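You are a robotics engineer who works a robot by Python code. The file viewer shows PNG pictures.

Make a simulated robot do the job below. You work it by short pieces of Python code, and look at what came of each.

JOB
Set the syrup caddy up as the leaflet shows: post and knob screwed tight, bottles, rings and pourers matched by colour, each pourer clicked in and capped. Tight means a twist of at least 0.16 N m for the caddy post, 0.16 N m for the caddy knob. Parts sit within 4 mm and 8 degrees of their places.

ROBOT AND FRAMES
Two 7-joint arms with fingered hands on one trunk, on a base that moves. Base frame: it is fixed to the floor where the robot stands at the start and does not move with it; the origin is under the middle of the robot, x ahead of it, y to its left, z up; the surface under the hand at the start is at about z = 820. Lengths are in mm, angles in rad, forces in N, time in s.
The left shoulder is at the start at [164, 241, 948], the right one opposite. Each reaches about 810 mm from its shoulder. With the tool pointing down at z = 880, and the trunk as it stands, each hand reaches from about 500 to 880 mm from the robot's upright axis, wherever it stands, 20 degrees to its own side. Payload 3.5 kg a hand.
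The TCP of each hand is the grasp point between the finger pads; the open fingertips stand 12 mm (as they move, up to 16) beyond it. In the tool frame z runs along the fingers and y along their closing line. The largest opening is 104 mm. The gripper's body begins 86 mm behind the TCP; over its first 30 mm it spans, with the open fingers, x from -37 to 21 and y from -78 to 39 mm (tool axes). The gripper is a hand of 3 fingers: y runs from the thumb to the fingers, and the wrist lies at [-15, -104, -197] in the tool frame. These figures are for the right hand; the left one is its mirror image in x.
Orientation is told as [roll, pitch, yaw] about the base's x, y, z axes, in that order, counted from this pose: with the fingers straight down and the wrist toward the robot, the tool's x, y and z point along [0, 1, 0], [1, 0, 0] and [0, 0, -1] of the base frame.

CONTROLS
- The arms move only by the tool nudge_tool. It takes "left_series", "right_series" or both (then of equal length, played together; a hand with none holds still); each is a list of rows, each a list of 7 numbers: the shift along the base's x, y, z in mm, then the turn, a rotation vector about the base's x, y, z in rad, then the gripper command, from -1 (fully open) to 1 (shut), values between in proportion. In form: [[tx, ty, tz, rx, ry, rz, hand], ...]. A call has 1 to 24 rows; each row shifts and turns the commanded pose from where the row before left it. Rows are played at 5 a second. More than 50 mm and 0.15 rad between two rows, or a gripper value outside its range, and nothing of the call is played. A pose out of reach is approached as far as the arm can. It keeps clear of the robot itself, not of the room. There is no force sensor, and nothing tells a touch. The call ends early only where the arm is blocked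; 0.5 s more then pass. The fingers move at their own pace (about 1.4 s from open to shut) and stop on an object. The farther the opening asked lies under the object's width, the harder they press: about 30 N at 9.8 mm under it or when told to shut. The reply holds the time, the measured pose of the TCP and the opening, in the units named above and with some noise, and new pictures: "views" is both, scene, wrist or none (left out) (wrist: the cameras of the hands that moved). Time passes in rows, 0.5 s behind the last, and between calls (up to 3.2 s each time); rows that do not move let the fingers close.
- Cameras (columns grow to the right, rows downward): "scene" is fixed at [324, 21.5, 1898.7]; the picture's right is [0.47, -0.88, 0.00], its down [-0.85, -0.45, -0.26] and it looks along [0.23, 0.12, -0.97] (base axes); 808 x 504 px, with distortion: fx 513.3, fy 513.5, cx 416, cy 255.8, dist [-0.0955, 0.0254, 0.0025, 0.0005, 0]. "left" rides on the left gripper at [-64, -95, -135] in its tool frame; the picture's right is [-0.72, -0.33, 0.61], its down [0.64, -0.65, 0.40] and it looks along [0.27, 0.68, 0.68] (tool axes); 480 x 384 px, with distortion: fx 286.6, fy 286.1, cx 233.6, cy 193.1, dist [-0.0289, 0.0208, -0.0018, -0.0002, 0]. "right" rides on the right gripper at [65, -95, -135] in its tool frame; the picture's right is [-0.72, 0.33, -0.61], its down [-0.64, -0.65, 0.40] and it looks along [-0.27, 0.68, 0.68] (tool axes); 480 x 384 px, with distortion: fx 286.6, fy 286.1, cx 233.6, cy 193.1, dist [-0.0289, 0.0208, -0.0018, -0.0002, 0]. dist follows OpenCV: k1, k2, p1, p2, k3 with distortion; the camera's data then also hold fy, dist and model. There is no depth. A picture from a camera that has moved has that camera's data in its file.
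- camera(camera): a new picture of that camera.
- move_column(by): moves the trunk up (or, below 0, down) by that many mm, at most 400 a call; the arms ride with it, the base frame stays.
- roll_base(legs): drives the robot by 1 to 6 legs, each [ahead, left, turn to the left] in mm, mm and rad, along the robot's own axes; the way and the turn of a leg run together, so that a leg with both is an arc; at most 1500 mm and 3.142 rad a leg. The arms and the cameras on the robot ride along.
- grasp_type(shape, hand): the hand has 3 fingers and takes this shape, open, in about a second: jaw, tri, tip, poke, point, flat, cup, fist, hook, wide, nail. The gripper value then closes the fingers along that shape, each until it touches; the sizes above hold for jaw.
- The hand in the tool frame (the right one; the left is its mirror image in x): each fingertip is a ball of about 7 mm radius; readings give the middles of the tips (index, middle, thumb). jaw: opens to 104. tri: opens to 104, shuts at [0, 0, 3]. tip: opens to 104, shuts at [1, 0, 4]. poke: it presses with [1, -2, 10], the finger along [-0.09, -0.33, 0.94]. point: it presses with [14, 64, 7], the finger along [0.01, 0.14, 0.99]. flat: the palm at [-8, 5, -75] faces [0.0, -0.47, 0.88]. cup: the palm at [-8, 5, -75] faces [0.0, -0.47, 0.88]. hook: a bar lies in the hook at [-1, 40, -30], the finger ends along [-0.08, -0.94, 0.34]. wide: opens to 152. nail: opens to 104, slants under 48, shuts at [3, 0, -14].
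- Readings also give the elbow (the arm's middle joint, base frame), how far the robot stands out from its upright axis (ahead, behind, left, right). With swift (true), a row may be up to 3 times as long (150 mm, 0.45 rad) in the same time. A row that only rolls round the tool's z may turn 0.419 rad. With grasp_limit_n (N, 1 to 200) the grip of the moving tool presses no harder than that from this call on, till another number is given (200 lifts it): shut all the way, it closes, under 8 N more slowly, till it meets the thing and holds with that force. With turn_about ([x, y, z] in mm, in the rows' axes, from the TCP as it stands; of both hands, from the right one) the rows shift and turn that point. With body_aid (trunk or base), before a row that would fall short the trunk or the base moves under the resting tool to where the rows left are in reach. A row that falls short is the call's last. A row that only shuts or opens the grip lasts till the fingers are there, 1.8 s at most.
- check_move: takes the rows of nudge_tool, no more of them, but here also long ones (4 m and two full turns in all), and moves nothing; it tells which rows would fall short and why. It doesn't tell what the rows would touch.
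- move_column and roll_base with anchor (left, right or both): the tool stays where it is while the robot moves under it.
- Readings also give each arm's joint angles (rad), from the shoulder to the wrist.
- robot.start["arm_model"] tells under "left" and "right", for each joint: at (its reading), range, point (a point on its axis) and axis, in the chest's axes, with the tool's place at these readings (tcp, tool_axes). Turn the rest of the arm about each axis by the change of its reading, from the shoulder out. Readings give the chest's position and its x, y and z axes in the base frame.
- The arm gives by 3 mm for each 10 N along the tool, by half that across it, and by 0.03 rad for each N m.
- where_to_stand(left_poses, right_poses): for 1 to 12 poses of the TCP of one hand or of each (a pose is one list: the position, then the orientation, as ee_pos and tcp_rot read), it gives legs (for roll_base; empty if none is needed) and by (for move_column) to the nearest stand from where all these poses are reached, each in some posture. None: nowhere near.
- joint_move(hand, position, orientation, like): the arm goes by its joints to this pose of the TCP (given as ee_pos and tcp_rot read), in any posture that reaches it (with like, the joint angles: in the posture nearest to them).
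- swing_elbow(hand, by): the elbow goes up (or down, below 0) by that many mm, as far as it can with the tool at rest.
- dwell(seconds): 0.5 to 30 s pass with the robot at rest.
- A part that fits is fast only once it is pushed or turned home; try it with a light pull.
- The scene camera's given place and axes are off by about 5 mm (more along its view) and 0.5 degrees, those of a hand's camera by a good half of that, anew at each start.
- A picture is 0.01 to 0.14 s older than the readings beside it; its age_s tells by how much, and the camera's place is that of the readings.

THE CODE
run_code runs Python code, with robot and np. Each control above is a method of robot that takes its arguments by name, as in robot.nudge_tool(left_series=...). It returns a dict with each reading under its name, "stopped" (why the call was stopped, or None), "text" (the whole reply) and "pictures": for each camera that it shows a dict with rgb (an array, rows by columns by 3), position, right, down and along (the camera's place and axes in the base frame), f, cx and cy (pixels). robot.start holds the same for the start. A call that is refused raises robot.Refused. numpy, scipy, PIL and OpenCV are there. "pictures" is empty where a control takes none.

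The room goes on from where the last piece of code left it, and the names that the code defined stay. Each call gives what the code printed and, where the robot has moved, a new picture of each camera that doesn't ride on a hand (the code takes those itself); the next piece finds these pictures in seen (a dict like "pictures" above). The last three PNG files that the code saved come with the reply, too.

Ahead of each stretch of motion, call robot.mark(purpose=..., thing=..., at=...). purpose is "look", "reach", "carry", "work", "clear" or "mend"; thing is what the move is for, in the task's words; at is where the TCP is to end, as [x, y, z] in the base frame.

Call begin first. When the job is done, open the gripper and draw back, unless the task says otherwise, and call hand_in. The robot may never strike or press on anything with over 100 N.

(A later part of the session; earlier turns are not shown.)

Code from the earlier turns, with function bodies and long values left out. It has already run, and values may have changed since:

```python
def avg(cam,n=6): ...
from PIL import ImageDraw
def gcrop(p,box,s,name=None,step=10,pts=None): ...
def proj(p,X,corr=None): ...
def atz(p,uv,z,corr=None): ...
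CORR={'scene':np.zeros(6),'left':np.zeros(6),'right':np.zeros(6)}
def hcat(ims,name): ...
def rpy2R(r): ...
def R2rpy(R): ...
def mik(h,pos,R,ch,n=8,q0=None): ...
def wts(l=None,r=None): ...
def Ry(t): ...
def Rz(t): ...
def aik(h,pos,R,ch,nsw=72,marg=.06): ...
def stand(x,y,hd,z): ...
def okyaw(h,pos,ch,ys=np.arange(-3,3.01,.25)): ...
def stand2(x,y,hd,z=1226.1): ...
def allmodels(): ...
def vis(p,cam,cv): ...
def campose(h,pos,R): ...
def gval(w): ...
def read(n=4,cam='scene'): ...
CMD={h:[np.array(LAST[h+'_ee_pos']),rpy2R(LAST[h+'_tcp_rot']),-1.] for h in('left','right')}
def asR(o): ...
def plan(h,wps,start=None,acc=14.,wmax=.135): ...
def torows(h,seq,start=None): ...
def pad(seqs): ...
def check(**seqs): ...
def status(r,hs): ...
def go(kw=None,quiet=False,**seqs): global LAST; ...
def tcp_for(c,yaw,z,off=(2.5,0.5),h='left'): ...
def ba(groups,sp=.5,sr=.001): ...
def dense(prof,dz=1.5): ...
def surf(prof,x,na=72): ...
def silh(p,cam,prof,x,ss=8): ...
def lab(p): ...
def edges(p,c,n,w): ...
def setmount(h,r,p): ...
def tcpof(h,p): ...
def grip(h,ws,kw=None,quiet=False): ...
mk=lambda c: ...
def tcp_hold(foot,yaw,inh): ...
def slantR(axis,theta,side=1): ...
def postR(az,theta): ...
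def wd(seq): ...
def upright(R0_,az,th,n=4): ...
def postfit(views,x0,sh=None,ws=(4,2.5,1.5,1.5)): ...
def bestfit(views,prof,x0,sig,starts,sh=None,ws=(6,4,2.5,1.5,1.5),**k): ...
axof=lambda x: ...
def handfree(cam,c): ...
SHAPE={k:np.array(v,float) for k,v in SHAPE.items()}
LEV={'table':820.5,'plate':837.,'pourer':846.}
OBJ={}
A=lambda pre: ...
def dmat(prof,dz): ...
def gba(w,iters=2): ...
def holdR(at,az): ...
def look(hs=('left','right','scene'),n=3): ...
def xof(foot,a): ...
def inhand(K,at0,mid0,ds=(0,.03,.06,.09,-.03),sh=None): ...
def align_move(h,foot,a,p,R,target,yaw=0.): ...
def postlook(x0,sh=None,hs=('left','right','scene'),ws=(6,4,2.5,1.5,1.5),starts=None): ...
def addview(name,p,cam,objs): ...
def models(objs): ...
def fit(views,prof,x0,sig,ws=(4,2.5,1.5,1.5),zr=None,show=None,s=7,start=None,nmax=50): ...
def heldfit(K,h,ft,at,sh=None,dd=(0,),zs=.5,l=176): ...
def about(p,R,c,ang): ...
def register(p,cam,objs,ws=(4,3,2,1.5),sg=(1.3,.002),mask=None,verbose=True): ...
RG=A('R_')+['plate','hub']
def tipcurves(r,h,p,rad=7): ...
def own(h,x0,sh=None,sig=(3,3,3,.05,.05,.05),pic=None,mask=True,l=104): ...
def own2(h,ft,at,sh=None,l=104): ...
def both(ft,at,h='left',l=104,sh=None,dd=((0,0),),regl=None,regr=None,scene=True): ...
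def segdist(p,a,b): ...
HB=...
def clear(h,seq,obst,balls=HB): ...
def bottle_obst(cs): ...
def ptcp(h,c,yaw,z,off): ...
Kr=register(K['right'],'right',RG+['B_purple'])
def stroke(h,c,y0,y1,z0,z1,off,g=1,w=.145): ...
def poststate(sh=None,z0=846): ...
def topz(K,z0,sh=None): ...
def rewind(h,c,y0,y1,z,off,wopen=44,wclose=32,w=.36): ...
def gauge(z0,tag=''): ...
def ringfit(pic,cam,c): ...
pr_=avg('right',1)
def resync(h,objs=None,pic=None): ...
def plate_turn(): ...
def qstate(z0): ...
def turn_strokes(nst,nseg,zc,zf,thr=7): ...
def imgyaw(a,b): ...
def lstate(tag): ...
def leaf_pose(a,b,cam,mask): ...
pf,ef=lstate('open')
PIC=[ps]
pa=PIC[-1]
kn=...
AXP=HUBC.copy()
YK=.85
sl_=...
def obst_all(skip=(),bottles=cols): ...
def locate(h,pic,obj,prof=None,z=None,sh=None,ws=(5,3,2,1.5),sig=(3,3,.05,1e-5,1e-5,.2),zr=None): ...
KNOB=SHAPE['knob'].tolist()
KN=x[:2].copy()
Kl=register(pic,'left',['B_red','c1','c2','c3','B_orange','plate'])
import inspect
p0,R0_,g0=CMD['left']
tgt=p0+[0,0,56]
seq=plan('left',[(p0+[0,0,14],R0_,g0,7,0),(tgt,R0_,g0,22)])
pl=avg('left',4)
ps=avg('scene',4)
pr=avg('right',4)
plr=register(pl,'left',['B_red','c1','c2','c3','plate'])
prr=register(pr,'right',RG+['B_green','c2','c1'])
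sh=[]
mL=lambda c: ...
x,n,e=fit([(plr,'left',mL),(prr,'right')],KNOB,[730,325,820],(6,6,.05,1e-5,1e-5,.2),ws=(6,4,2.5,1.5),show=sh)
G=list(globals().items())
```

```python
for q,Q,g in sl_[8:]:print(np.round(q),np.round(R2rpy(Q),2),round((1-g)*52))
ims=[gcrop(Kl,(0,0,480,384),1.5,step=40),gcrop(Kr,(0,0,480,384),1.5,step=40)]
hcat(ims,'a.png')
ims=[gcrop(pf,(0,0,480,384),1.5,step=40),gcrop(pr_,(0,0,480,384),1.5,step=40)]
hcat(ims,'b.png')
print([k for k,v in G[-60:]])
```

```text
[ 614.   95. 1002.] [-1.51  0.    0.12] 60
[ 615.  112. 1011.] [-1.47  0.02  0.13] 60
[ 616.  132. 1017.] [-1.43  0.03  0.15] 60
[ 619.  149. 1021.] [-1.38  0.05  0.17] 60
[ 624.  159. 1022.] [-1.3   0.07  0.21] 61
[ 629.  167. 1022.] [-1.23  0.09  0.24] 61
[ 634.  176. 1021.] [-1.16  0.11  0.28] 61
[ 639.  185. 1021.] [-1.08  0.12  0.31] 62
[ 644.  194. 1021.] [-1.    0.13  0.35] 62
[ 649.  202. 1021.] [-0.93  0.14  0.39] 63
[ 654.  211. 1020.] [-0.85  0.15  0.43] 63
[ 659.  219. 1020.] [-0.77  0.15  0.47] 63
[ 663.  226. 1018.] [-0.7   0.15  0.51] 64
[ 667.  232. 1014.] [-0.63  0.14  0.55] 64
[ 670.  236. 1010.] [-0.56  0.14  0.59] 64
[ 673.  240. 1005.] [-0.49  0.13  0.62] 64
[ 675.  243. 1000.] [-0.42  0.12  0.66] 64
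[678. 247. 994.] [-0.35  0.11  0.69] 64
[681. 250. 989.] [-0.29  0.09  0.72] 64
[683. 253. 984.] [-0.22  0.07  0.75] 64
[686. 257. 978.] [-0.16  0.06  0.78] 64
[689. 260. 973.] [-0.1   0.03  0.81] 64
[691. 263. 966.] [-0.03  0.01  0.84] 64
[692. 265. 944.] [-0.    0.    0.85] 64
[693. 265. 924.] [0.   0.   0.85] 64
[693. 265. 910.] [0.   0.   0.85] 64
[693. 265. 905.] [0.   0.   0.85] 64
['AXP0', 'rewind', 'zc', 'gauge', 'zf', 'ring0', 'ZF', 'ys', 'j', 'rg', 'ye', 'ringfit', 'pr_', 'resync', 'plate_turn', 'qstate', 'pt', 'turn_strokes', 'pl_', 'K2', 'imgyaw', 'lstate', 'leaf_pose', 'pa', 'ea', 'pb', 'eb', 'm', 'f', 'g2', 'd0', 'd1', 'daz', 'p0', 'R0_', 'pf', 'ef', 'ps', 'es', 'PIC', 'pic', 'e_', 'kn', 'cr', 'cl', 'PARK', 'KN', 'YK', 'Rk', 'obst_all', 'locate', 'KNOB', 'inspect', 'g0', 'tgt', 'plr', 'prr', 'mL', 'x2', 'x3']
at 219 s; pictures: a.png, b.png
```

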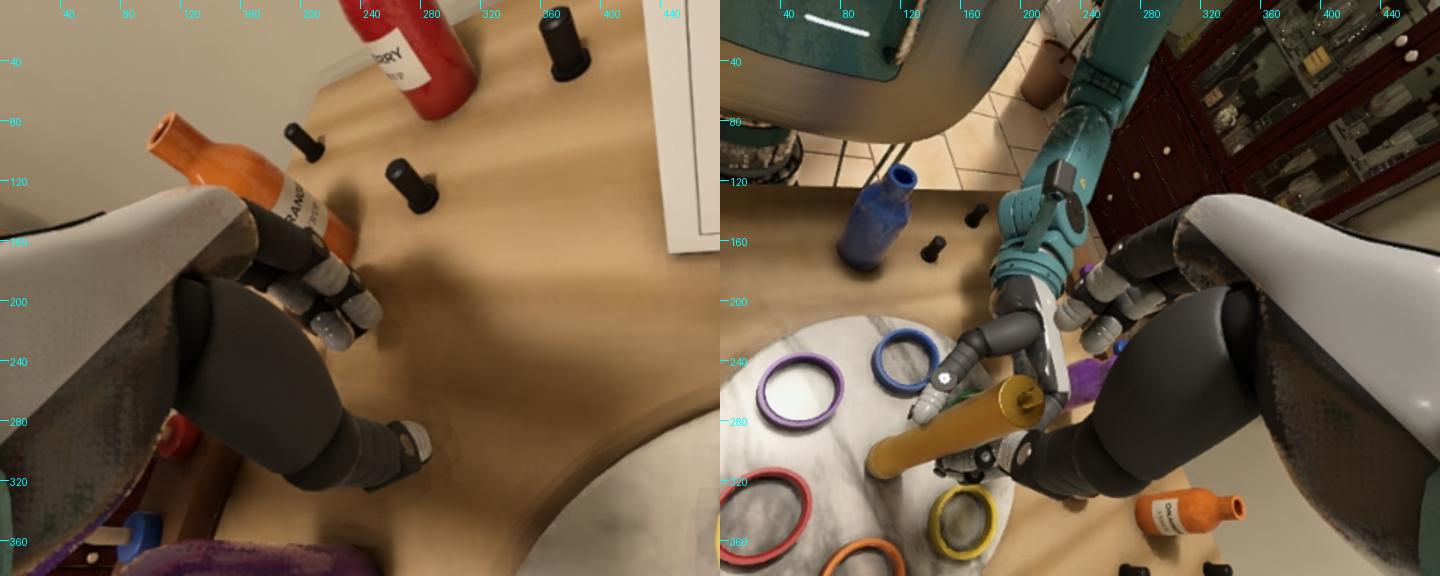

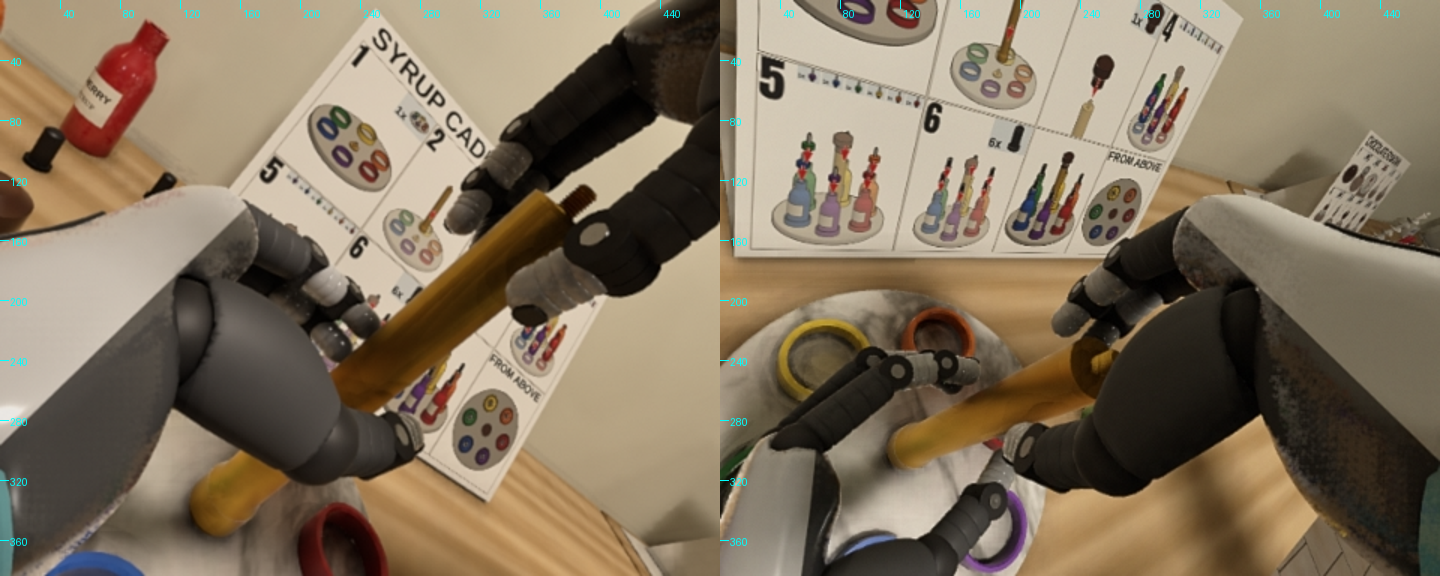

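```python
print(atz(pf,(3,140),850,CORR['left']),atz(Kr,(238,332),840,CORR['right']))
print(KN,kn,YK, G[-16:][0][0])
for nm,p_,cam in (('pf',pf,'left'),('Kr',Kr,'right'),('pa',pa,'left')):
    print(nm,proj(p_,np.array([[692.3,267.3,850],[722,318,850.]]),CORR[cam]))
print([k for k,v in G if isinstance(v,dict) and 'rgb' in v])
print(type(PIC), PIC.keys() if isinstance(PIC,dict) else len(PIC))
print(sh.__class__, [k for k in ('s','s1','s2','sq','sl','sr') if k in globals()])
for k in ('s','s1','s2','sq','sl','sr'):
    v=globals().get(k)
    if isinstance(v,list) and len(v) and isinstance(v[0],tuple):
        print(k,[(np.round(a).tolist(),round((1-g)*52)) for a,b,g in v][-10:])
```

```text
[ 52,  57,  39]]], shape=(384, 480, 3), dtype=uint8), '_lab': array([[[ 62.  , 199.56, 167.94],
        [ 64.8 , 199.5 , 168.06],
        [ 65.16, 198.  , 169.38],
        ...,
        [178.  , 190.56, 213.  ],
        [177.96, 190.56, 213.  ],
        [178.  , 190.5 , 213.  ]],

       [[ 59.44, 200.94, 166.74],
        [ 62.92, 200.77, 167.95],
        [ 63.19, 198.17, 168.11],
        ...,
        [177.96, 190.56, 213.11],
        [177.16, 191.77, 213.  ],
        [177.96, 190.56, 213.  ]],

       [[ 62.81, 200.88, 169.33],
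        [ 62.99, 199.61, 168.11],
        [ 60.12, 199.39, 167.83],
        ...,
        [178.  , 190.5 , 214.33],
        [177.93, 190.61, 213.06],
        [178.  , 190.5 , 213.  ]],

       ...,

       [[171.96, 201.  , 232.5 ],
        [172.16, 201.  , 232.5 ],
        [174.04, 200.94, 232.67],
        ...,
        [ 57.04, 184.44, 207.  ],
        [ 56.16, 183.17, 207.  ],
        [ 56.96, 184.38, 207.  ]],

       [[172.12, 201.  , 232.5 ],
        [173.89, 201.  , 232.56],
        [175.07, 201.  , 233.88],
        ...,
        [ 57.96, 184.44, 207.06],
        [ 57.96, 184.44, 207.  ],
        [ 57.96, 184.44, 207.06]],

       [[173.  , 201.  , 232.5 ],
        [174.08, 201.  , 232.56],
        [176.8 , 200.94, 233.94],
        ...,
        [ 58.04, 184.5 , 207.  ],
        [ 58.88, 184.44, 207.06],
        [ 58.04, 183.12, 208.38]]], shape=(384, 480, 3))}, 'right'), ({'position': array([ 605. , -327.7, 1215.1]), 'right': array([0.77, 0.16, 0.61]), 'down': array([ 0.48, -0.78, -0.41]), 'along': array([ 0.41,  0.61, -0.68]), 'f': 286.6, 'cx': 233.6, 'cy': 193.1, 'fy': 286.1, 'dist': array([-0.03,  0.02, -0.  , -0.  ,  0.  ]), 'model': 'radial', 'age_s': 0.024, 'rgb': array([[[ 49,  33,  15],
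        [ 52,  35,  17],
        [ 53,  36,  17],
        ...,
        [184, 175, 148],
        [184, 175, 148],
        [185, 175, 148]],

       [[ 49,  33,  16],
        [ 51,  35,  16],
        [ 53,  37,  17],
        ...,
        [184, 175, 148],
        [184, 175, 148],
        [185, 175, 149]],

       [[ 51,  34,  16],
        [ 53,  36,  17],
        [ 54,  37,  17],
        ...,
        [184, 175, 148],
        [185, 175, 148],
        [184, 175, 148]],

       ...,

       [[196, 162, 115],
        [196, 163, 116],
        [196, 163, 117],
        ...,
        [ 51,  57,  42],
        [ 51,  56,  42],
        [ 52,  57,  43]],

       [[196, 162, 116],
        [196, 163, 116],
        [196, 163, 117],
        ...,
        [ 51,  56,  42],
        [ 51,  56,  42],
        [ 51,  56,  43]],

       [[196, 163, 116],
        [195, 162, 116],
        [196, 163, 116],
        ...,
        [ 51,  56,  42],
        [ 50,  55,  42],
        [ 49,  54,  42]]], shape=(384, 480, 3), dtype=uint8), '_lab': array([[[ 36.12, 200.94, 214.44],
        [ 38.92, 199.5 , 214.56],
        [ 40.12, 199.5 , 215.94],
        ...,
        [182.92, 190.5 , 214.5 ],
        [183.  , 190.5 , 214.5 ],
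        [183.  , 190.5 , 214.5 ]],

       [[ 36.2 , 200.83, 213.18],
        [ 39.  , 198.29, 214.56],
        [ 41.  , 199.44, 216.06],
        ...,
        [182.92, 190.5 , 214.44],
        [183.  , 190.5 , 214.5 ],
        [183.  , 190.5 , 214.5 ]],

       [[ 38.04, 199.56, 214.5 ],
        [ 39.96, 199.45, 215.94],
        [ 41.92, 199.5 , 217.38],
        ...,
        [182.89, 190.56, 214.5 ],
        [183.  , 190.5 , 214.5 ],
        [182.96, 190.56, 214.5 ]],

       ...,

       [[175.04, 201.  , 235.5 ],
        [175.92, 201.  , 235.38],
        [175.96, 200.94, 234.12],
        ...,
        [ 57.96, 184.38, 205.39],
        [ 58.04, 184.5 , 204.11],
        [ 58.92, 184.5 , 204.  ]],

       [[175.08, 201.  , 235.5 ],
        [175.92, 201.  , 235.39],
        [176.  , 200.94, 234.17],
        ...,
        [ 58.  , 184.44, 204.11],
        [ 57.96, 184.5 , 203.94],
        [ 57.92, 184.5 , 203.94]],

       [[175.92, 201.  , 235.44],
        [175.12, 201.  , 234.17],
        [175.96, 201.  , 235.39],
        ...,
        [ 57.96, 184.5 , 203.94],
        [ 57.  , 184.5 , 202.62],
        [ 55.2 , 184.5 , 202.56]]], shape=(384, 480, 3))}, 'right'), ({'position': array([ 324. ,   21.5, 1898.7]), 'right': array([ 0.47, -0.88,  0.  ]), 'down': array([-0.85, -0.45, -0.26]), 'along': array([ 0.23,  0.12, -0.97]), 'f': 513.3, 'cx': 416.0, 'cy': 255.8, 'fy': 513.5, 'dist': array([-0.1 ,  0.03,  0.  ,  0.  ,  0.  ]), 'model': 'radial', 'age_s': 0.029, 'rgb': array([[[135,  90,  43],
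        [135,  91,  43],
        [134,  90,  43],
        ...,
        [196, 181, 157],
        [197, 182, 158],
        [197, 182, 157]],

       [[134,  90,  43],
        [134,  89,  42],
        [134,  89,  42],
        ...,
        [197, 182, 158],
        [197, 182, 158],
        [197, 182, 157]],

       [[134,  90,  43],
        [133,  89,  42],
        [133,  88,  42],
        ...,
        [197, 182, 157],
        [197, 182, 157],
        [196, 181, 156]],

       ...,

       [[241, 201, 164],
        [247, 206, 169],
        [248, 207, 170],
        ...,
        [138, 102,  63],
        [137, 102,  63],
        [138, 102,  63]],

       [[247, 207, 168],
        [249, 209, 170],
        [251, 210, 172],
        ...,
        [138, 103,  63],
        [138, 102,  63],
        [137, 102,  63]],

       [[252, 212, 172],
        [253, 213, 174],
        [253, 213, 175],
        ...,
        [137, 102,  62],
        [137, 102,  63],
        [138, 103,  63]]], shape=(504, 808, 3), dtype=uint8), '_lab': array([[[107.96, 212.88, 243.  ],
        [107.92, 211.62, 243.  ],
        [107.04, 211.62, 243.  ],
        ...,
        [190.12, 193.5 , 213.  ],
        [190.96, 193.5 , 213.06],
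        [191.  , 193.5 , 214.44]],

       [[107.04, 211.61, 243.  ],
        [107.  , 212.83, 243.  ],
        [106.93, 212.94, 243.  ],
        ...,
        [190.96, 193.5 , 213.06],
        [191.  , 193.5 , 213.12],
        [190.96, 193.5 , 214.44]],

       [[106.92, 211.5 , 243.  ],
        [106.11, 211.67, 243.  ],
        [106.08, 212.94, 243.  ],
        ...,
        [190.96, 193.5 , 214.33],
        [190.92, 193.5 , 214.44],
        [190.08, 193.5 , 214.5 ]],

       ...,

       [[212.64, 205.5 , 228.  ],
        [217.43, 205.5 , 228.  ],
        [218.68, 205.5 , 227.94],
        ...,
        [117.04, 206.83, 233.94],
        [116.96, 205.72, 232.73],
        [116.96, 206.83, 233.83]],

       [[218.08, 205.44, 229.44],
        [220.07, 205.5 , 229.38],
        [221.92, 205.5 , 228.06],
        ...,
        [117.84, 205.67, 233.99],
        [117.04, 206.77, 233.83],
        [117.04, 205.61, 232.67]],

       [[222.84, 204.12, 229.5 ],
        [223.8 , 205.44, 229.44],
        [223.96, 205.5 , 228.06],
        ...,
        [117.04, 205.5 , 233.88],
        [117.04, 205.56, 232.67],
        [117.92, 205.5 , 233.88]]], shape=(504, 808, 3))}, 'scene')] 0.85 cl
pf [[-12.98 132.95]
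 [-45.04  82.49]]
Kr [[243.78 317.42]
 [271.44 324.72]]
pa [[-150.79  137.98]
 [-290.29   44.56]]
['sc', 'L', 'S0', 'L0', 'R0', 'pl', 'L1', 'R1', 'L2', 'R2', 'L3', 'R3', 'L4', 'R4', 'L5', 'R5', 'S5', 'L6', 'R6', 'S6', 'L7', 'R7', 'S7', 'L8', 'R8', 'S8', 'L9', 'R9', 'S9', 'pr', 'Kl', 'Kr', 'pr_', 'pl_', 'pa', 'pb', 'pf', 'ps', 'pic', 'plr', 'prr']
<class 'list'> 4
<class 'list'> ['s', 's2', 'sl', 'sr']
s [([613.0, 87.0, 952.0], 36), ([613.0, 87.0, 952.0], 36), ([612.0, 87.0, 952.0], 36), ([612.0, 86.0, 952.0], 36)]
s2 [([613.0, 81.0, 1026.0], 52), ([613.0, 81.0, 1026.0], 52), ([613.0, 81.0, 1026.0], 52), ([613.0, 81.0, 1026.0], 52), ([613.0, 81.0, 1026.0], 52), ([613.0, 81.0, 1026.0], 52), ([613.0, 81.0, 1026.0], 52), ([613.0, 81.0, 1026.0], 52), ([613.0, 81.0, 1026.0], 52), ([613.0, 81.0, 1026.0], 52)]
sr [([632.0, -23.0, 1075.0], 55), ([636.0, -45.0, 1074.0], 56), ([640.0, -67.0, 1072.0], 56), ([643.0, -89.0, 1071.0], 57), ([647.0, -112.0, 1070.0], 58), ([651.0, -134.0, 1068.0], 58), ([654.0, -156.0, 1067.0], 59), ([657.0, -175.0, 1066.0], 60), ([659.0, -186.0, 1065.0], 60), ([660.0, -190.0, 1065.0], 60)]
at 219 s; pictures: none, as the robot has not moved
```

```python
del G
resync('left',pic=plr)
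print(CMD['left'][0],R2rpy(CMD['left'][1]))
KN=np.array([731.0,329.4]);OBJ['B_orange'][2]=np.array([764.9,361.8])
print('rack corner',atz(ps,(357.5,160.5),841,CORR['scene']))
for roll in (.08,-.08):
    Rk=rpy2R([roll,0,-.81]);print(roll,Rk[:,2])
Rk=rpy2R([.08,0,-.81]) if rpy2R([.08,0,-.81])[0,2]>0 else rpy2R([-.08,0,-.81])
pg=np.r_[KN,849.0]-Rk@[0,0.3,3]
ph=pg+[0,0,52]
seq=plan('left',[((np.r_[.72*CMD['left'][0][:2]+.28*ph[:2],912]),rpy2R([.03,0,-.25]),gval(60),40,15),(ph,Rk,gval(64),30)])
ob=obst_all(skip=('knob',))
print(len(seq),clear('left',seq,ob),wd(seq));print(check(left=seq+[(pg,Rk,0)]))
print(clear('left',[(pg,Rk,0)],ob), ob['B_orange'] if 'B_orange' in ob else list(ob))
```

```text
[692.23 266.91 907.43] [ 0.   -0.    0.85]
rack corner [707.64 375.92 841.  ]
0.08 [ 0.06  0.06 -1.  ]
-0.08 [-0.06 -0.06 -1.  ]
18 {'orange_body': (-4, 17, 0), 'orange_neck': (5, 17, 0), 'purple_body': (39, 0, 0), 'purple_neck': (29, 5, 2), 'post': (41, 2, 8)} [357, 353, 347, 341, 337, 334, 334, 335, 338, 343, 351, 361, 371, 383, 395, 408, 418, 421]
(19, 'every row is in reach')
{'orange_body': (-4, 0, 0), 'orange_neck': (2, 0, 3)} ['green_body', 'green_neck', 'red_body', 'red_neck', 'blue_body', 'blue_neck', 'orange_body', 'orange_neck', 'purple_body', 'purple_neck', 'yellow_body', 'yellow_neck', 'post']
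at 219 s; pictures: scene
```

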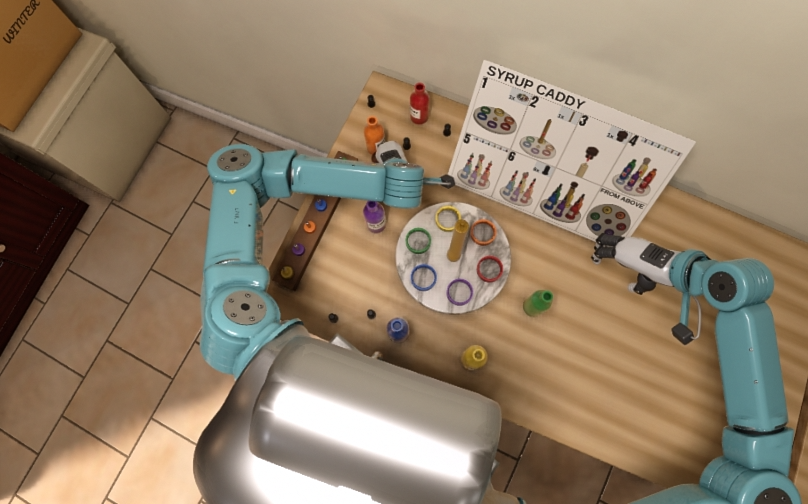

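```python
Rk=rpy2R([.1,0,-.81])
pg=np.r_[KN,849.0]-Rk@[0,0.3,3]
ph=pg+[-2,-2,48]
seq=plan('left',[((np.r_[.72*CMD['left'][0][:2]+.28*ph[:2],912]),rpy2R([.03,0,-.25]),gval(60),40,15),(ph,Rk,gval(64),30)])
robot.mark(purpose='mend',thing='caddy knob',at=[float(v) for v in pg])
r=go(left=seq)
pl=avg('left',4);ps=avg('scene',3)
plr=register(pl,'left',['B_orange','c2','c3','c4','plate','R_yellow','B_red'])
sh=[];x=locate('left',plr,'knob',sh=sh)
print(tcpof('left',plr)[0]-CMD['left'][0],r['left_fingertips'])
hcat([gcrop(pl,(0,0,480,384),2,step=40)]+sh,'a.png')
gcrop(ps,(330,100,450,220),7,'b.png',step=10)
```

```text
t=223.0 left pos [729.4, 326.3, 899.5] rot [0.093, -0.001, -0.816] err [ 0.8 -1.1 -0.5] mrad [-6.  4. -6.] w 63.0 q [1.152, 1.314, -1.347, 1.751, 1.466, -0.66, -0.281] elb [421.9, 530.0, 1174.7]
reg left shift [-0.55  0.65 -1.83] mrad [ 2.26 -4.09  2.27] n 591 med 0.35
knob [731.13 329.82 819.97] [0.13 0.42] [101] 0.22
[-0.21 -1.77 -1.79] [[-8.9, 39.6, 4.9], [8.6, 39.0, 4.6], [-0.1, -39.8, 2.7]]
at 223 s; pictures: scene, a.png, b.png
```

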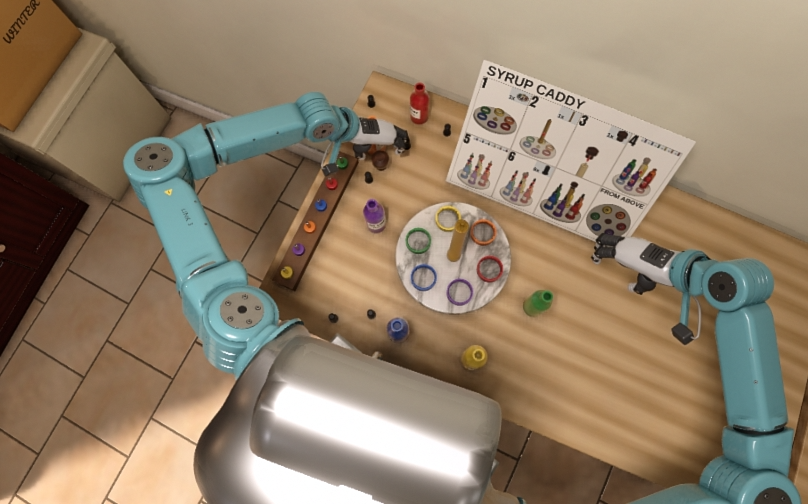

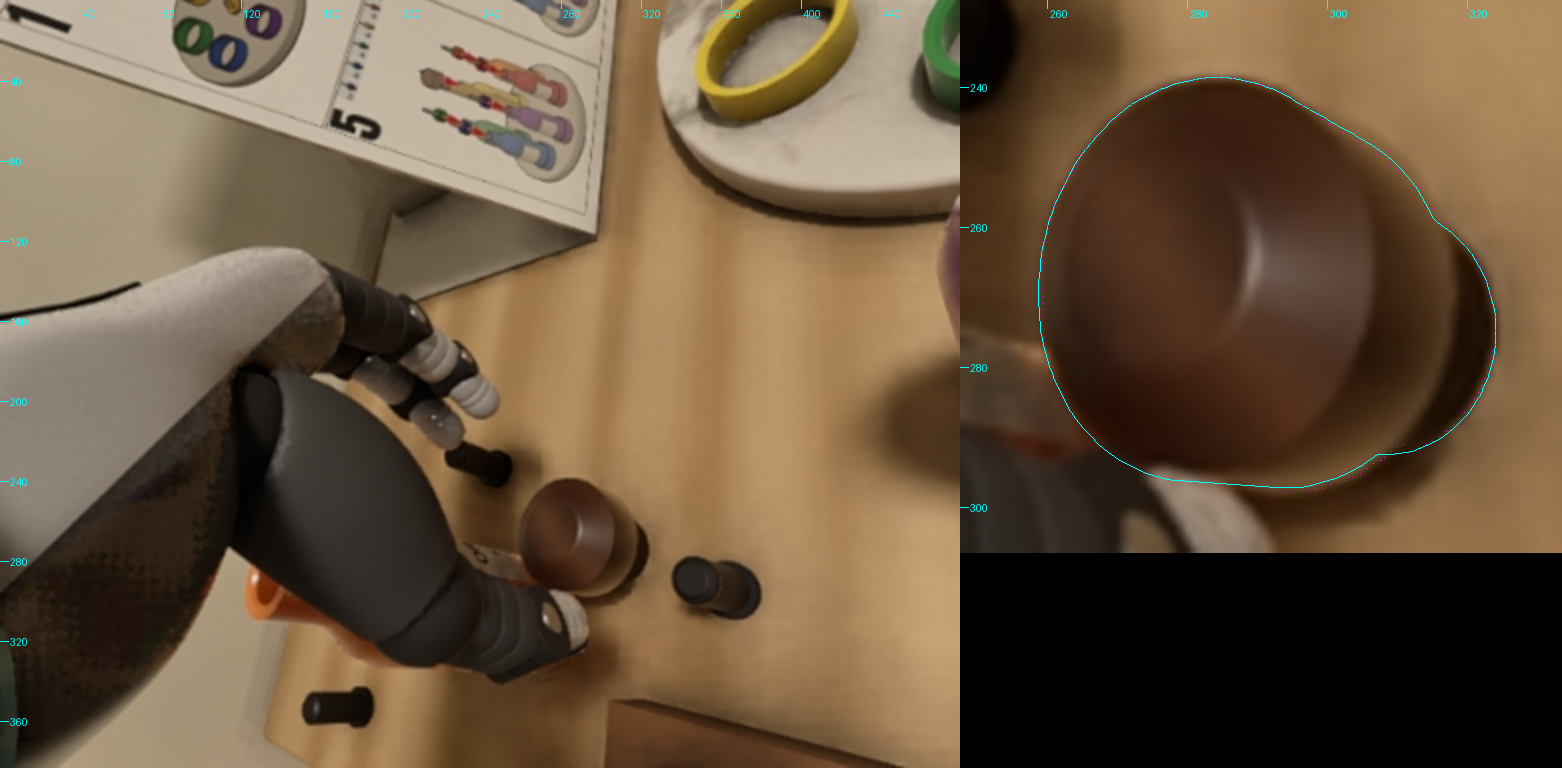

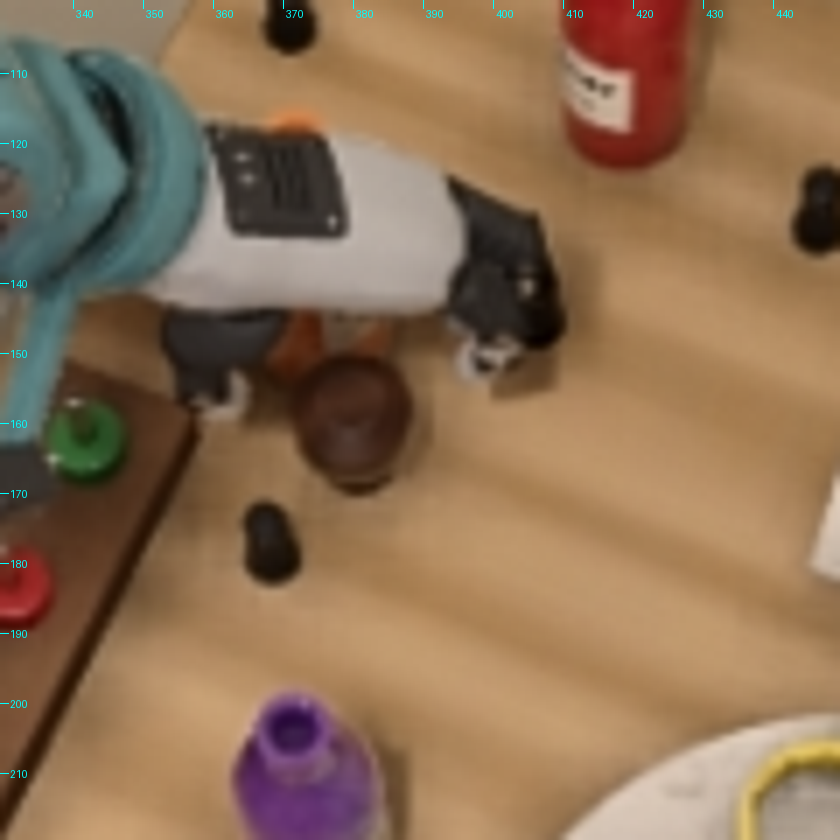

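```python
def circ(c,r,z,n=60):
    a=np.linspace(0,2*np.pi,n);return np.c_[c[0]+r*np.cos(a),c[1]+r*np.sin(a),np.full(n,z)]
KN=x[:2].copy()
box=(250,228,335,305);s=11
im=gcrop(plr,box,s,step=10);dr=ImageDraw.Draw(im)
for rr,z,col in ((19.5,839,'cyan'),(19.5,855,'yellow'),(10,864,'lime'),(13,820,'magenta')):
    u=proj(plr,circ(KN,rr,z),CORR['left'])
    for a,b in u:dr.ellipse([(a-box[0]+.5)*s-2,(b-box[1]+.5)*s-2,(a-box[0]+.5)*s+2,(b-box[1]+.5)*s+2],fill=col)
im.save('a.png')
```

```text
at 223 s; pictures: a.png
```

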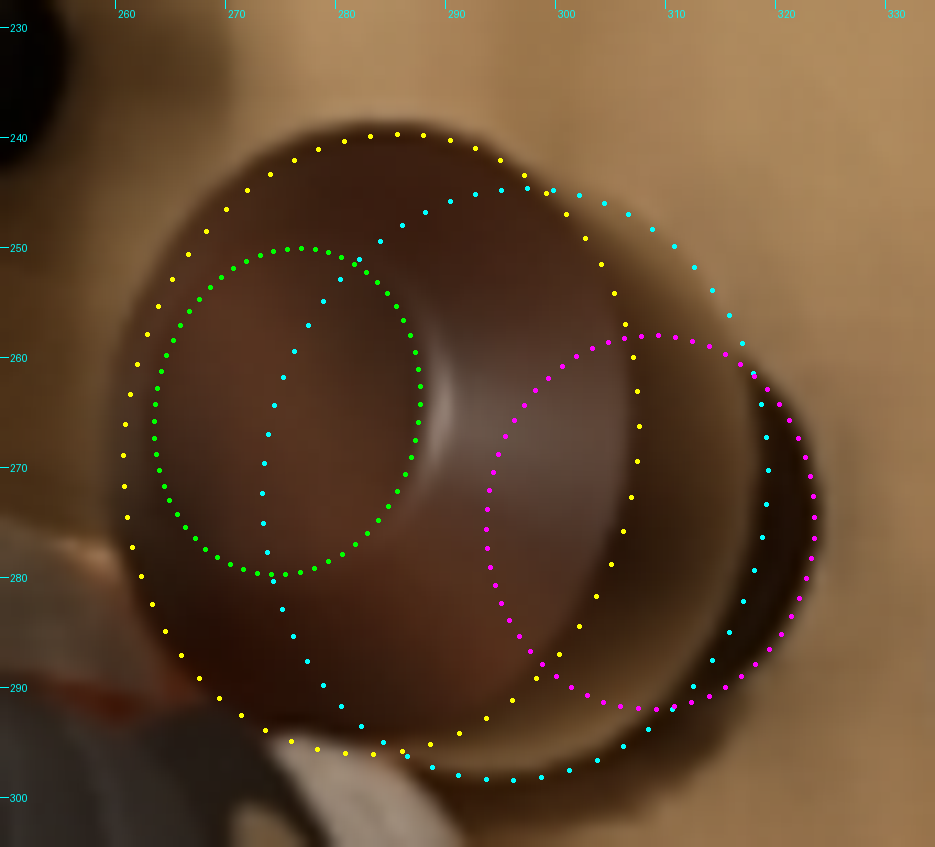

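```python
pg=np.r_[KN,848.3]-Rk@[0,0,3.5]+[0,1.4,.8]
seq=plan('left',[(pg+[0,0,14],Rk,gval(64),20,6),(pg,Rk,gval(60),9)])
seq+=[(pg,Rk,gval(46)),(pg,Rk,1.0),(pg,Rk,1.0)]
robot.mark(purpose='reach',thing='caddy knob',at=[float(v) for v in pg])
r=go(left=seq,kw=dict(grasp_limit_n=12))
pl=avg('left',3);ps=avg('scene',3);pr=avg('right',3)
print(r['left_fingertips'])
hcat([gcrop(pl,(120,100,400,384),3,step=20),gcrop(pr,(180,20,290,120),8,step=10)],'a.png')
```

```text
t=226.3 left pos [731.6, 330.9, 850.6] rot [0.092, 0.002, -0.814] err [ 0.7 -0.1 -2. ] mrad [-4.  7. -4.] w 34.4 q [1.066, 1.255, -1.372, 1.646, 1.471, -0.555, -0.349] elb [426.3, 521.5, 1156.4]
[[-9.4, 23.9, 3.8], [9.3, 22.4, 4.0], [0.5, -24.9, 3.5]]
at 226 s; pictures: scene, a.png
```

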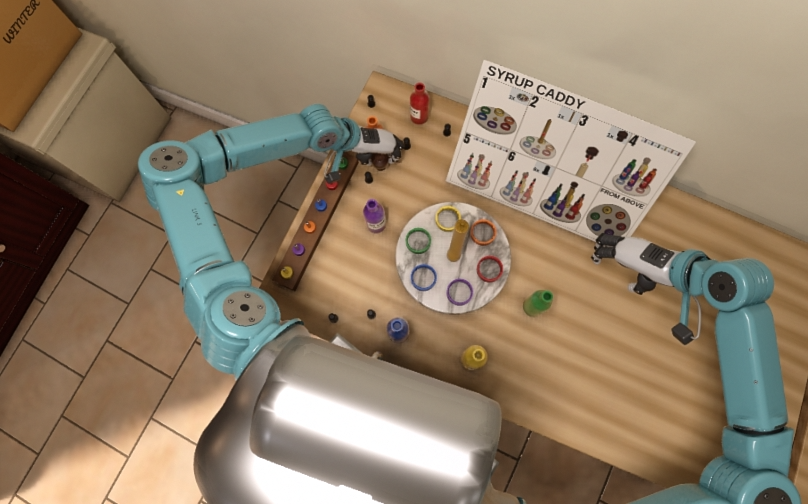

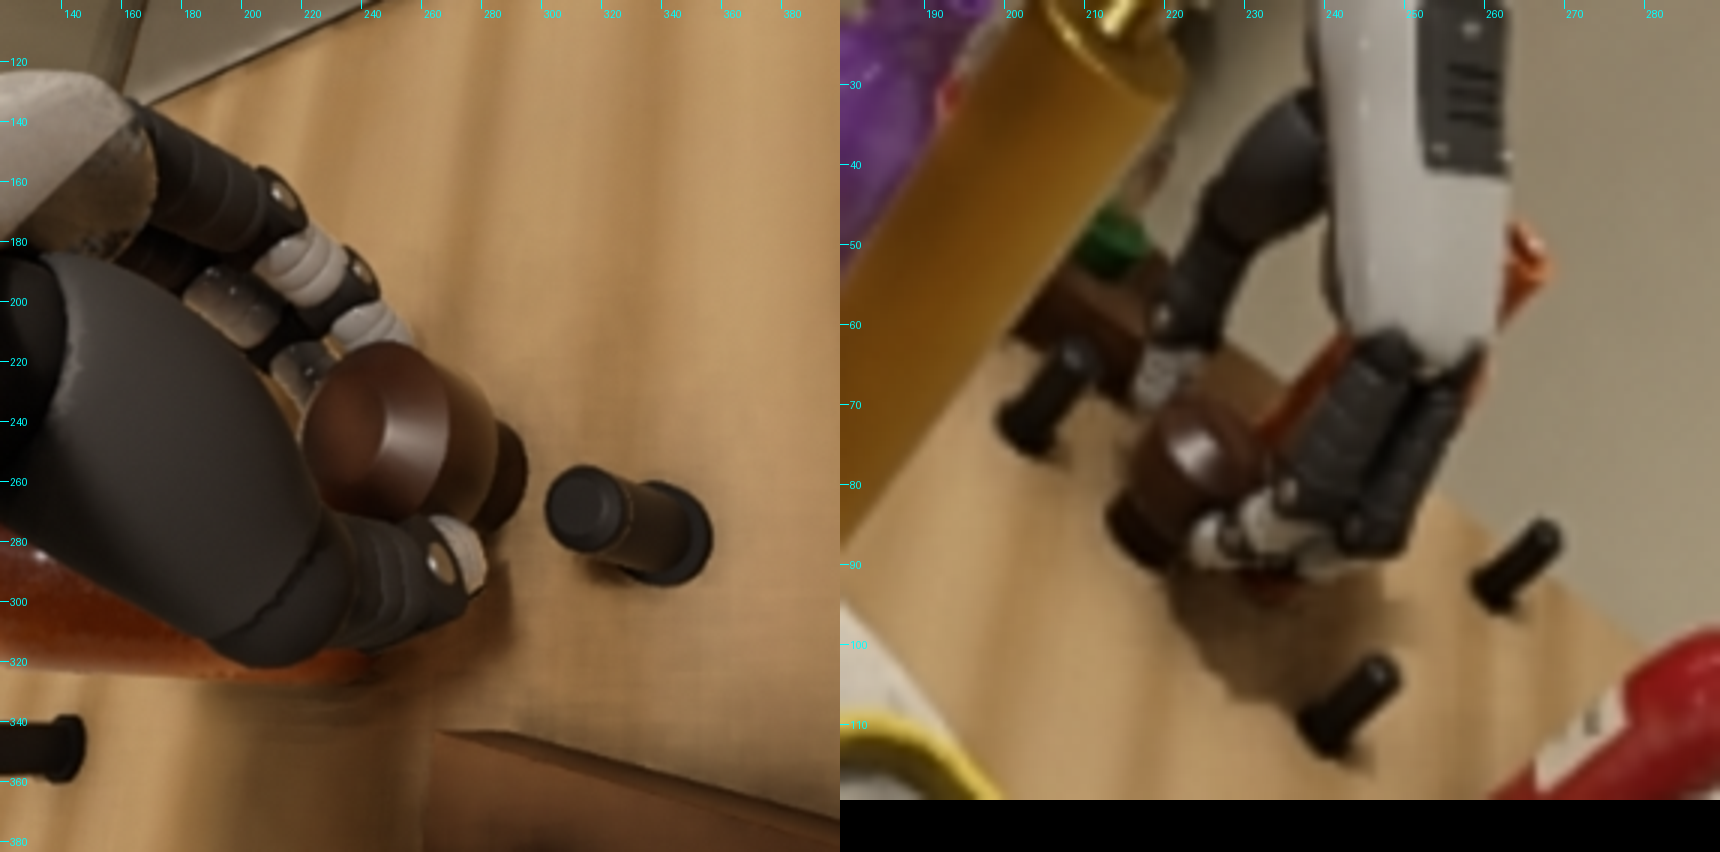

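```python
def inhand(h,pic,prof,x0,sig=(3,3,3,.06,.06,.1),mask=None,sh=None,ws=(5,3,2,1.5),extra=(),zr=None):
    x,n,e=fit([(pic,h,mask)]+list(extra),prof,x0,sig,ws=ws,show=sh,zr=zr)
    p,R=tcpof(h,pic);a=axof(x)
    print('base',x[:3],'tilt',x[3:5]*1000,'dr %.2f'%x[5],n,round(e,2),'tool',R.T@(x[:3]-p),R.T@a)
    return x,R.T@(x[:3]-p),R.T@a
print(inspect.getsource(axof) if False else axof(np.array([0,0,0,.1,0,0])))
plr=register(pl,'left',['c4','B_orange','c1','plate'])
sh=[]
mk=lambda c:~((c[:,1]>266)&(c[:,0]<283))&~((c[:,0]<226)&(c[:,1]>246))
xk,kt,ka=inhand('left',plr,KNOB,[*KN,820],mask=mk,sh=sh,extra=[(register(pr,'right',RG+['B_green','c2','c1']),'right',lambda c:(c[:,0]<222))])
hcat(sh,'a.png')
print(tcpof('left',plr)[0],CMD['left'][0])
H=np.r_[AXP[:2],1097]
def kpose(yaw,zb,c=None,kt_=None,lean=.1):
    R=rpy2R([lean,0,yaw]);return np.r_[AXP[:2] if c is None else c,zb]-R@(kt if kt_ is None else kt_),R
p1,R1_=kpose(.9,1066)
seq=plan('left',[(pg+[-7,-7,35],Rk,1,14,15),([700,265,1040],rpy2R([.1,0,-.3]),1,35,50),(p1+[15,40,12],rpy2R([.1,0,.75]),1,30,20),(p1,R1_,1,15)],acc=9)
print(len(seq),clear('left',seq,obst_all(skip=('knob',))),wd(seq))
print(check(left=seq))
s2=[(*kpose(y,1047),1) for y in np.arange(.9,-2.7,-.2)]
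print(check(left=[seq[10],seq[-1]]+s2),wd(s2))
```

```text
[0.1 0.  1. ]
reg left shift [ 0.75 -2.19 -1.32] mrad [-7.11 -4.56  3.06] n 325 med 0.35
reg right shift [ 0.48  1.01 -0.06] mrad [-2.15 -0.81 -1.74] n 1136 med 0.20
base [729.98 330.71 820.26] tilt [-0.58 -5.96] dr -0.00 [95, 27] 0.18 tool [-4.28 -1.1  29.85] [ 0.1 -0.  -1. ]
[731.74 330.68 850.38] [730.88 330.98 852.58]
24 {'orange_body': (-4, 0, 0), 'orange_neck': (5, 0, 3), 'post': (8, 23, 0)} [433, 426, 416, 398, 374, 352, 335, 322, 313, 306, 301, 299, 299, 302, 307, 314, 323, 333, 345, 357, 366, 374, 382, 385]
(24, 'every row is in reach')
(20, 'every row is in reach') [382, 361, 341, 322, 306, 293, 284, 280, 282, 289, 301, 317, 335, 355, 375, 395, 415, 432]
at 226 s; pictures: scene, a.png
```

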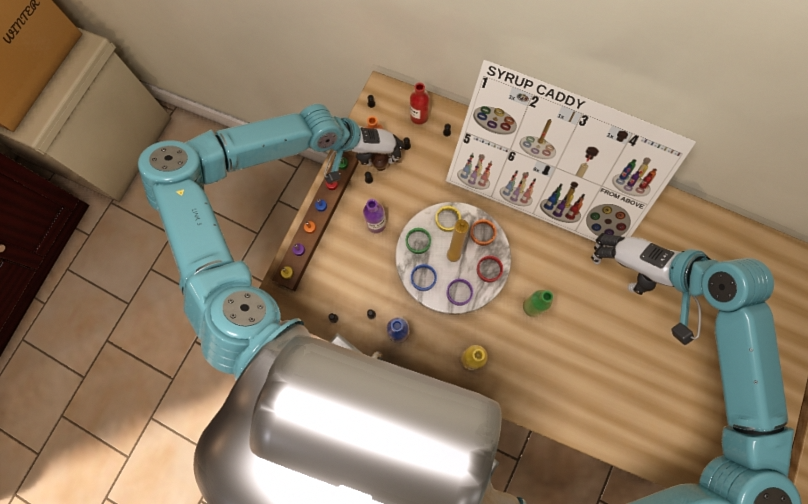

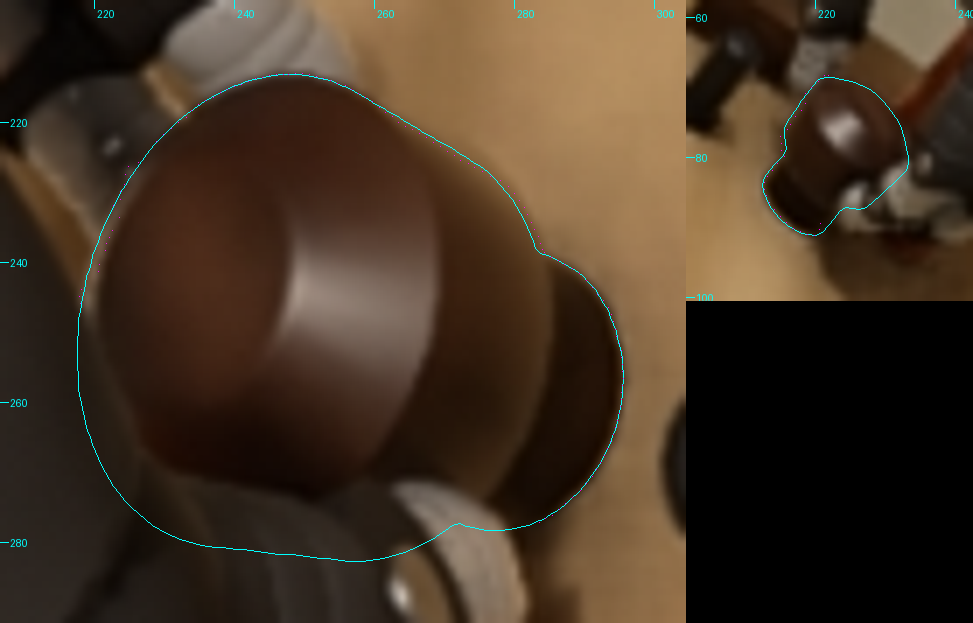

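```python
robot.mark(purpose='carry',thing='caddy knob',at=[float(v) for v in kpose(.9,1047)[0]])
r=go(left=seq)
pl=avg('left',4);pr=avg('right',4);ps=avg('scene',3)
print(r['left_fingertips'])
hcat([gcrop(pl,(120,100,480,384),2.6,step=20),gcrop(pr,(160,0,300,110),7,step=10)],'a.png')
```

```text
t=231.8 left pos [615.2, 83.5, 1096.4] rot [0.098, -0.002, 0.897] err [ 1.6 -1.5  0.3] mrad [ 0. -3. -3.] w 34.0 q [2.164, 0.262, -1.85, 1.892, 1.702, -1.897, 2.529] elb [551.5, 272.3, 1354.7]
[[-9.4, 23.9, 3.8], [9.3, 23.1, 3.2], [0.5, -24.9, 3.5]]
at 232 s; pictures: scene, a.png
```

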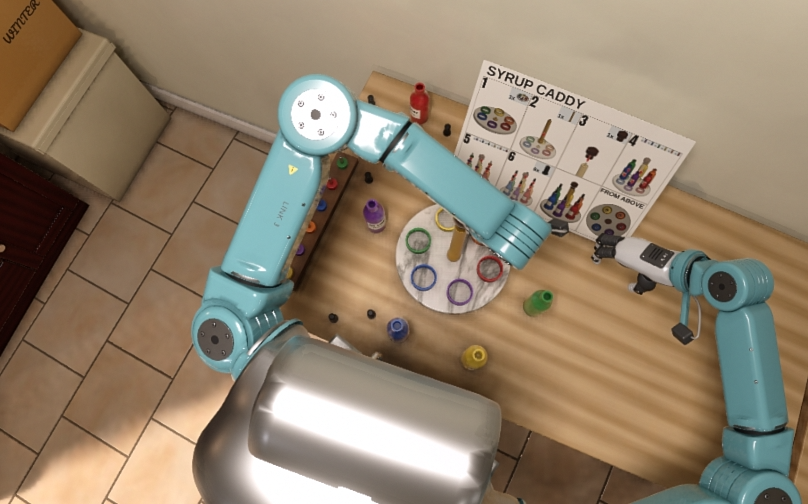

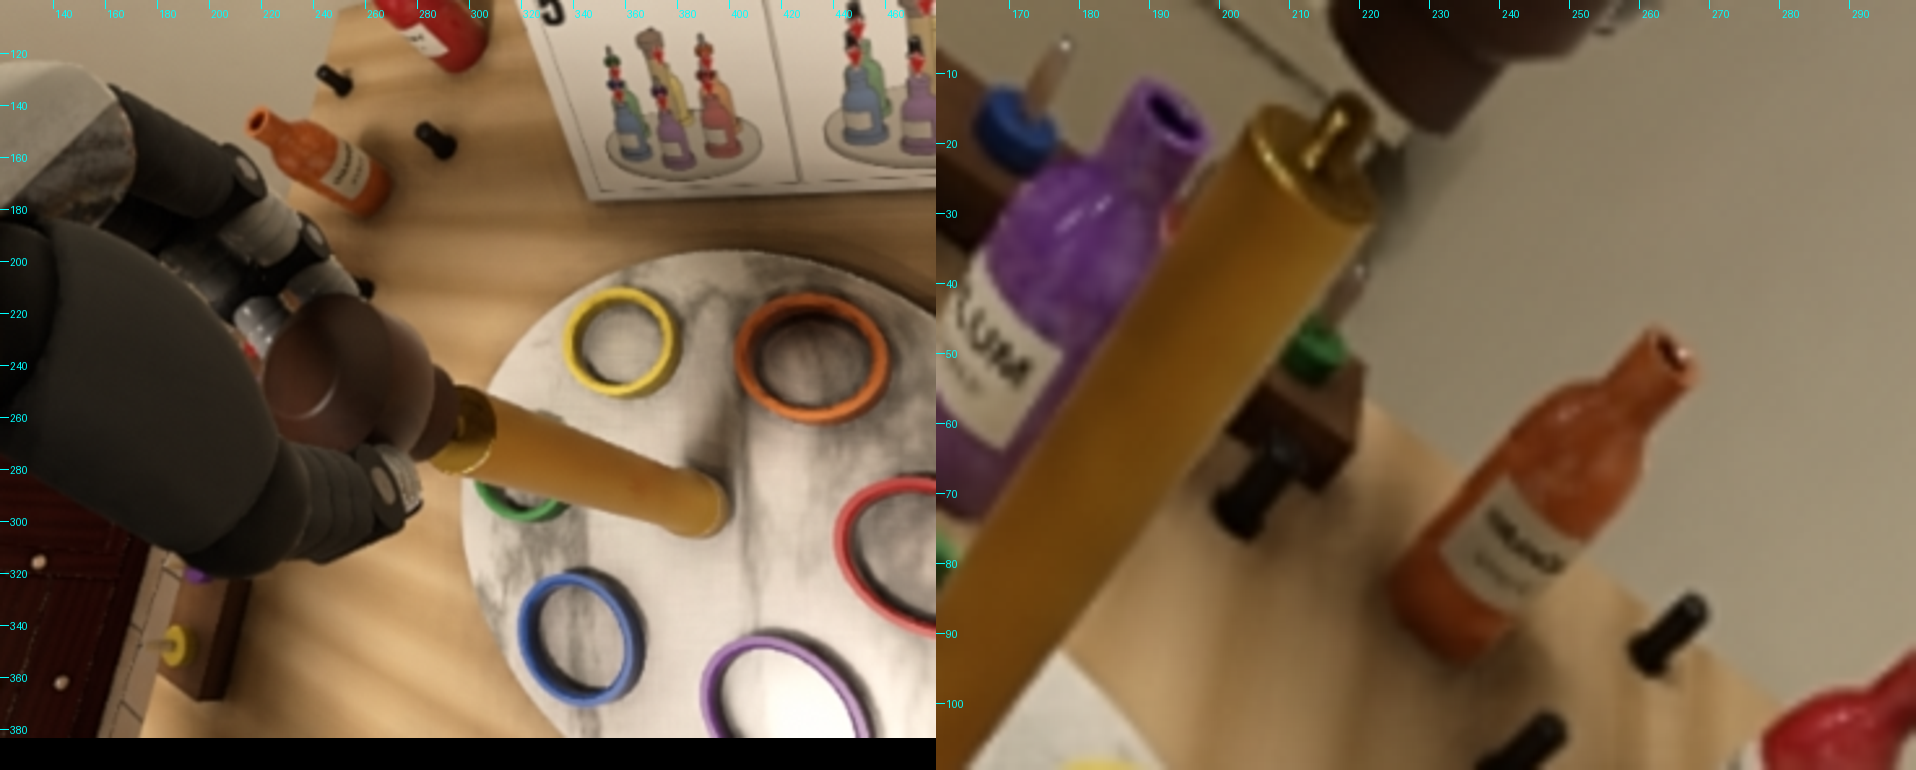

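```python
RG2=[o for o in RG if o!='hub']
OBJ['post']=['post','postfoot',np.array(AXP[:2])];LEV['postfoot']=842.4
plr=register(pl,'left',RG2+['B_orange','c2','B_red'])
prr=register(pr,'right',RG2+['B_green','c2','c1','B_purple','B_orange'])
sh=[]
POST=SHAPE['post'].tolist()
xp,n,e=fit([(plr,'left',lambda c:c[:,0]>296),(prr,'right',lambda c:c[:,1]>14)],POST,[*AXP[:2],842.4],(2,2,.3,.01,.01,.1),show=sh)
print('post',xp[:3],xp[3:5]*1000,n,e,'top',xp[:3]+axof(xp)*200)
pc,Rc=tcpof('left',plr)
mk=lambda c:~((c[:,1]>266)&(c[:,0]<283))&~((c[:,0]<226)&(c[:,1]>246))
xk,kt2,ka2=inhand('left',plr,KNOB,list(pc+Rc@kt),mask=mk,sh=sh,extra=[(prr,'right',lambda c:(c[:,1]>2)&(c[:,0]<252))])
print(pc-CMD['left'][0])
hcat(sh,'a.png')
```

```text
reg left shift [-0.27 -0.47 -0.68] mrad [-0.56 -2.06  1.65] n 1160 med 0.19
reg right shift [ 0.41  1.03 -0.24] mrad [-2.03 -0.67 -0.92] n 1348 med 0.21
post [613.9   83.47 842.58] [1.23 1.8 ] [199, 218] 0.16072594547286762 top [ 614.15   83.83 1042.58]
base [ 615.05   82.76 1063.4 ] tilt [ 30.09 -14.39] dr 0.03 [79, 43] 0.25 tool [-4.   -0.36 31.49] [ 0.07  0.01 -1.  ]
[ 1.04 -1.51 -0.99]
at 232 s; pictures: none, as the robot has not moved
```

```python
print(len(sh),[i.size for i in sh])
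hcat(sh[2:],'k1.png')
xk2,_,_=inhand('left',plr,KNOB,list(pc+Rc@kt),sig=(3,3,3,.005,.005,.1),mask=mk,extra=[(prr,'right',lambda c:(c[:,1]>2)&(c[:,0]<252))])
hcat([gcrop(pl,(210,200,320,290),9,step=10)],'k2.png')
```

```text
4 [(700, 400), (542, 700), (686, 623), (462, 196)]
base [ 615.38   82.76 1063.24] tilt [12.47 -2.27] dr 0.05 [83, 40] 0.33 tool [-4.28 -0.15 31.62] [ 0.09  0.01 -1.  ]
at 232 s; pictures: k1.png, k2.png
```

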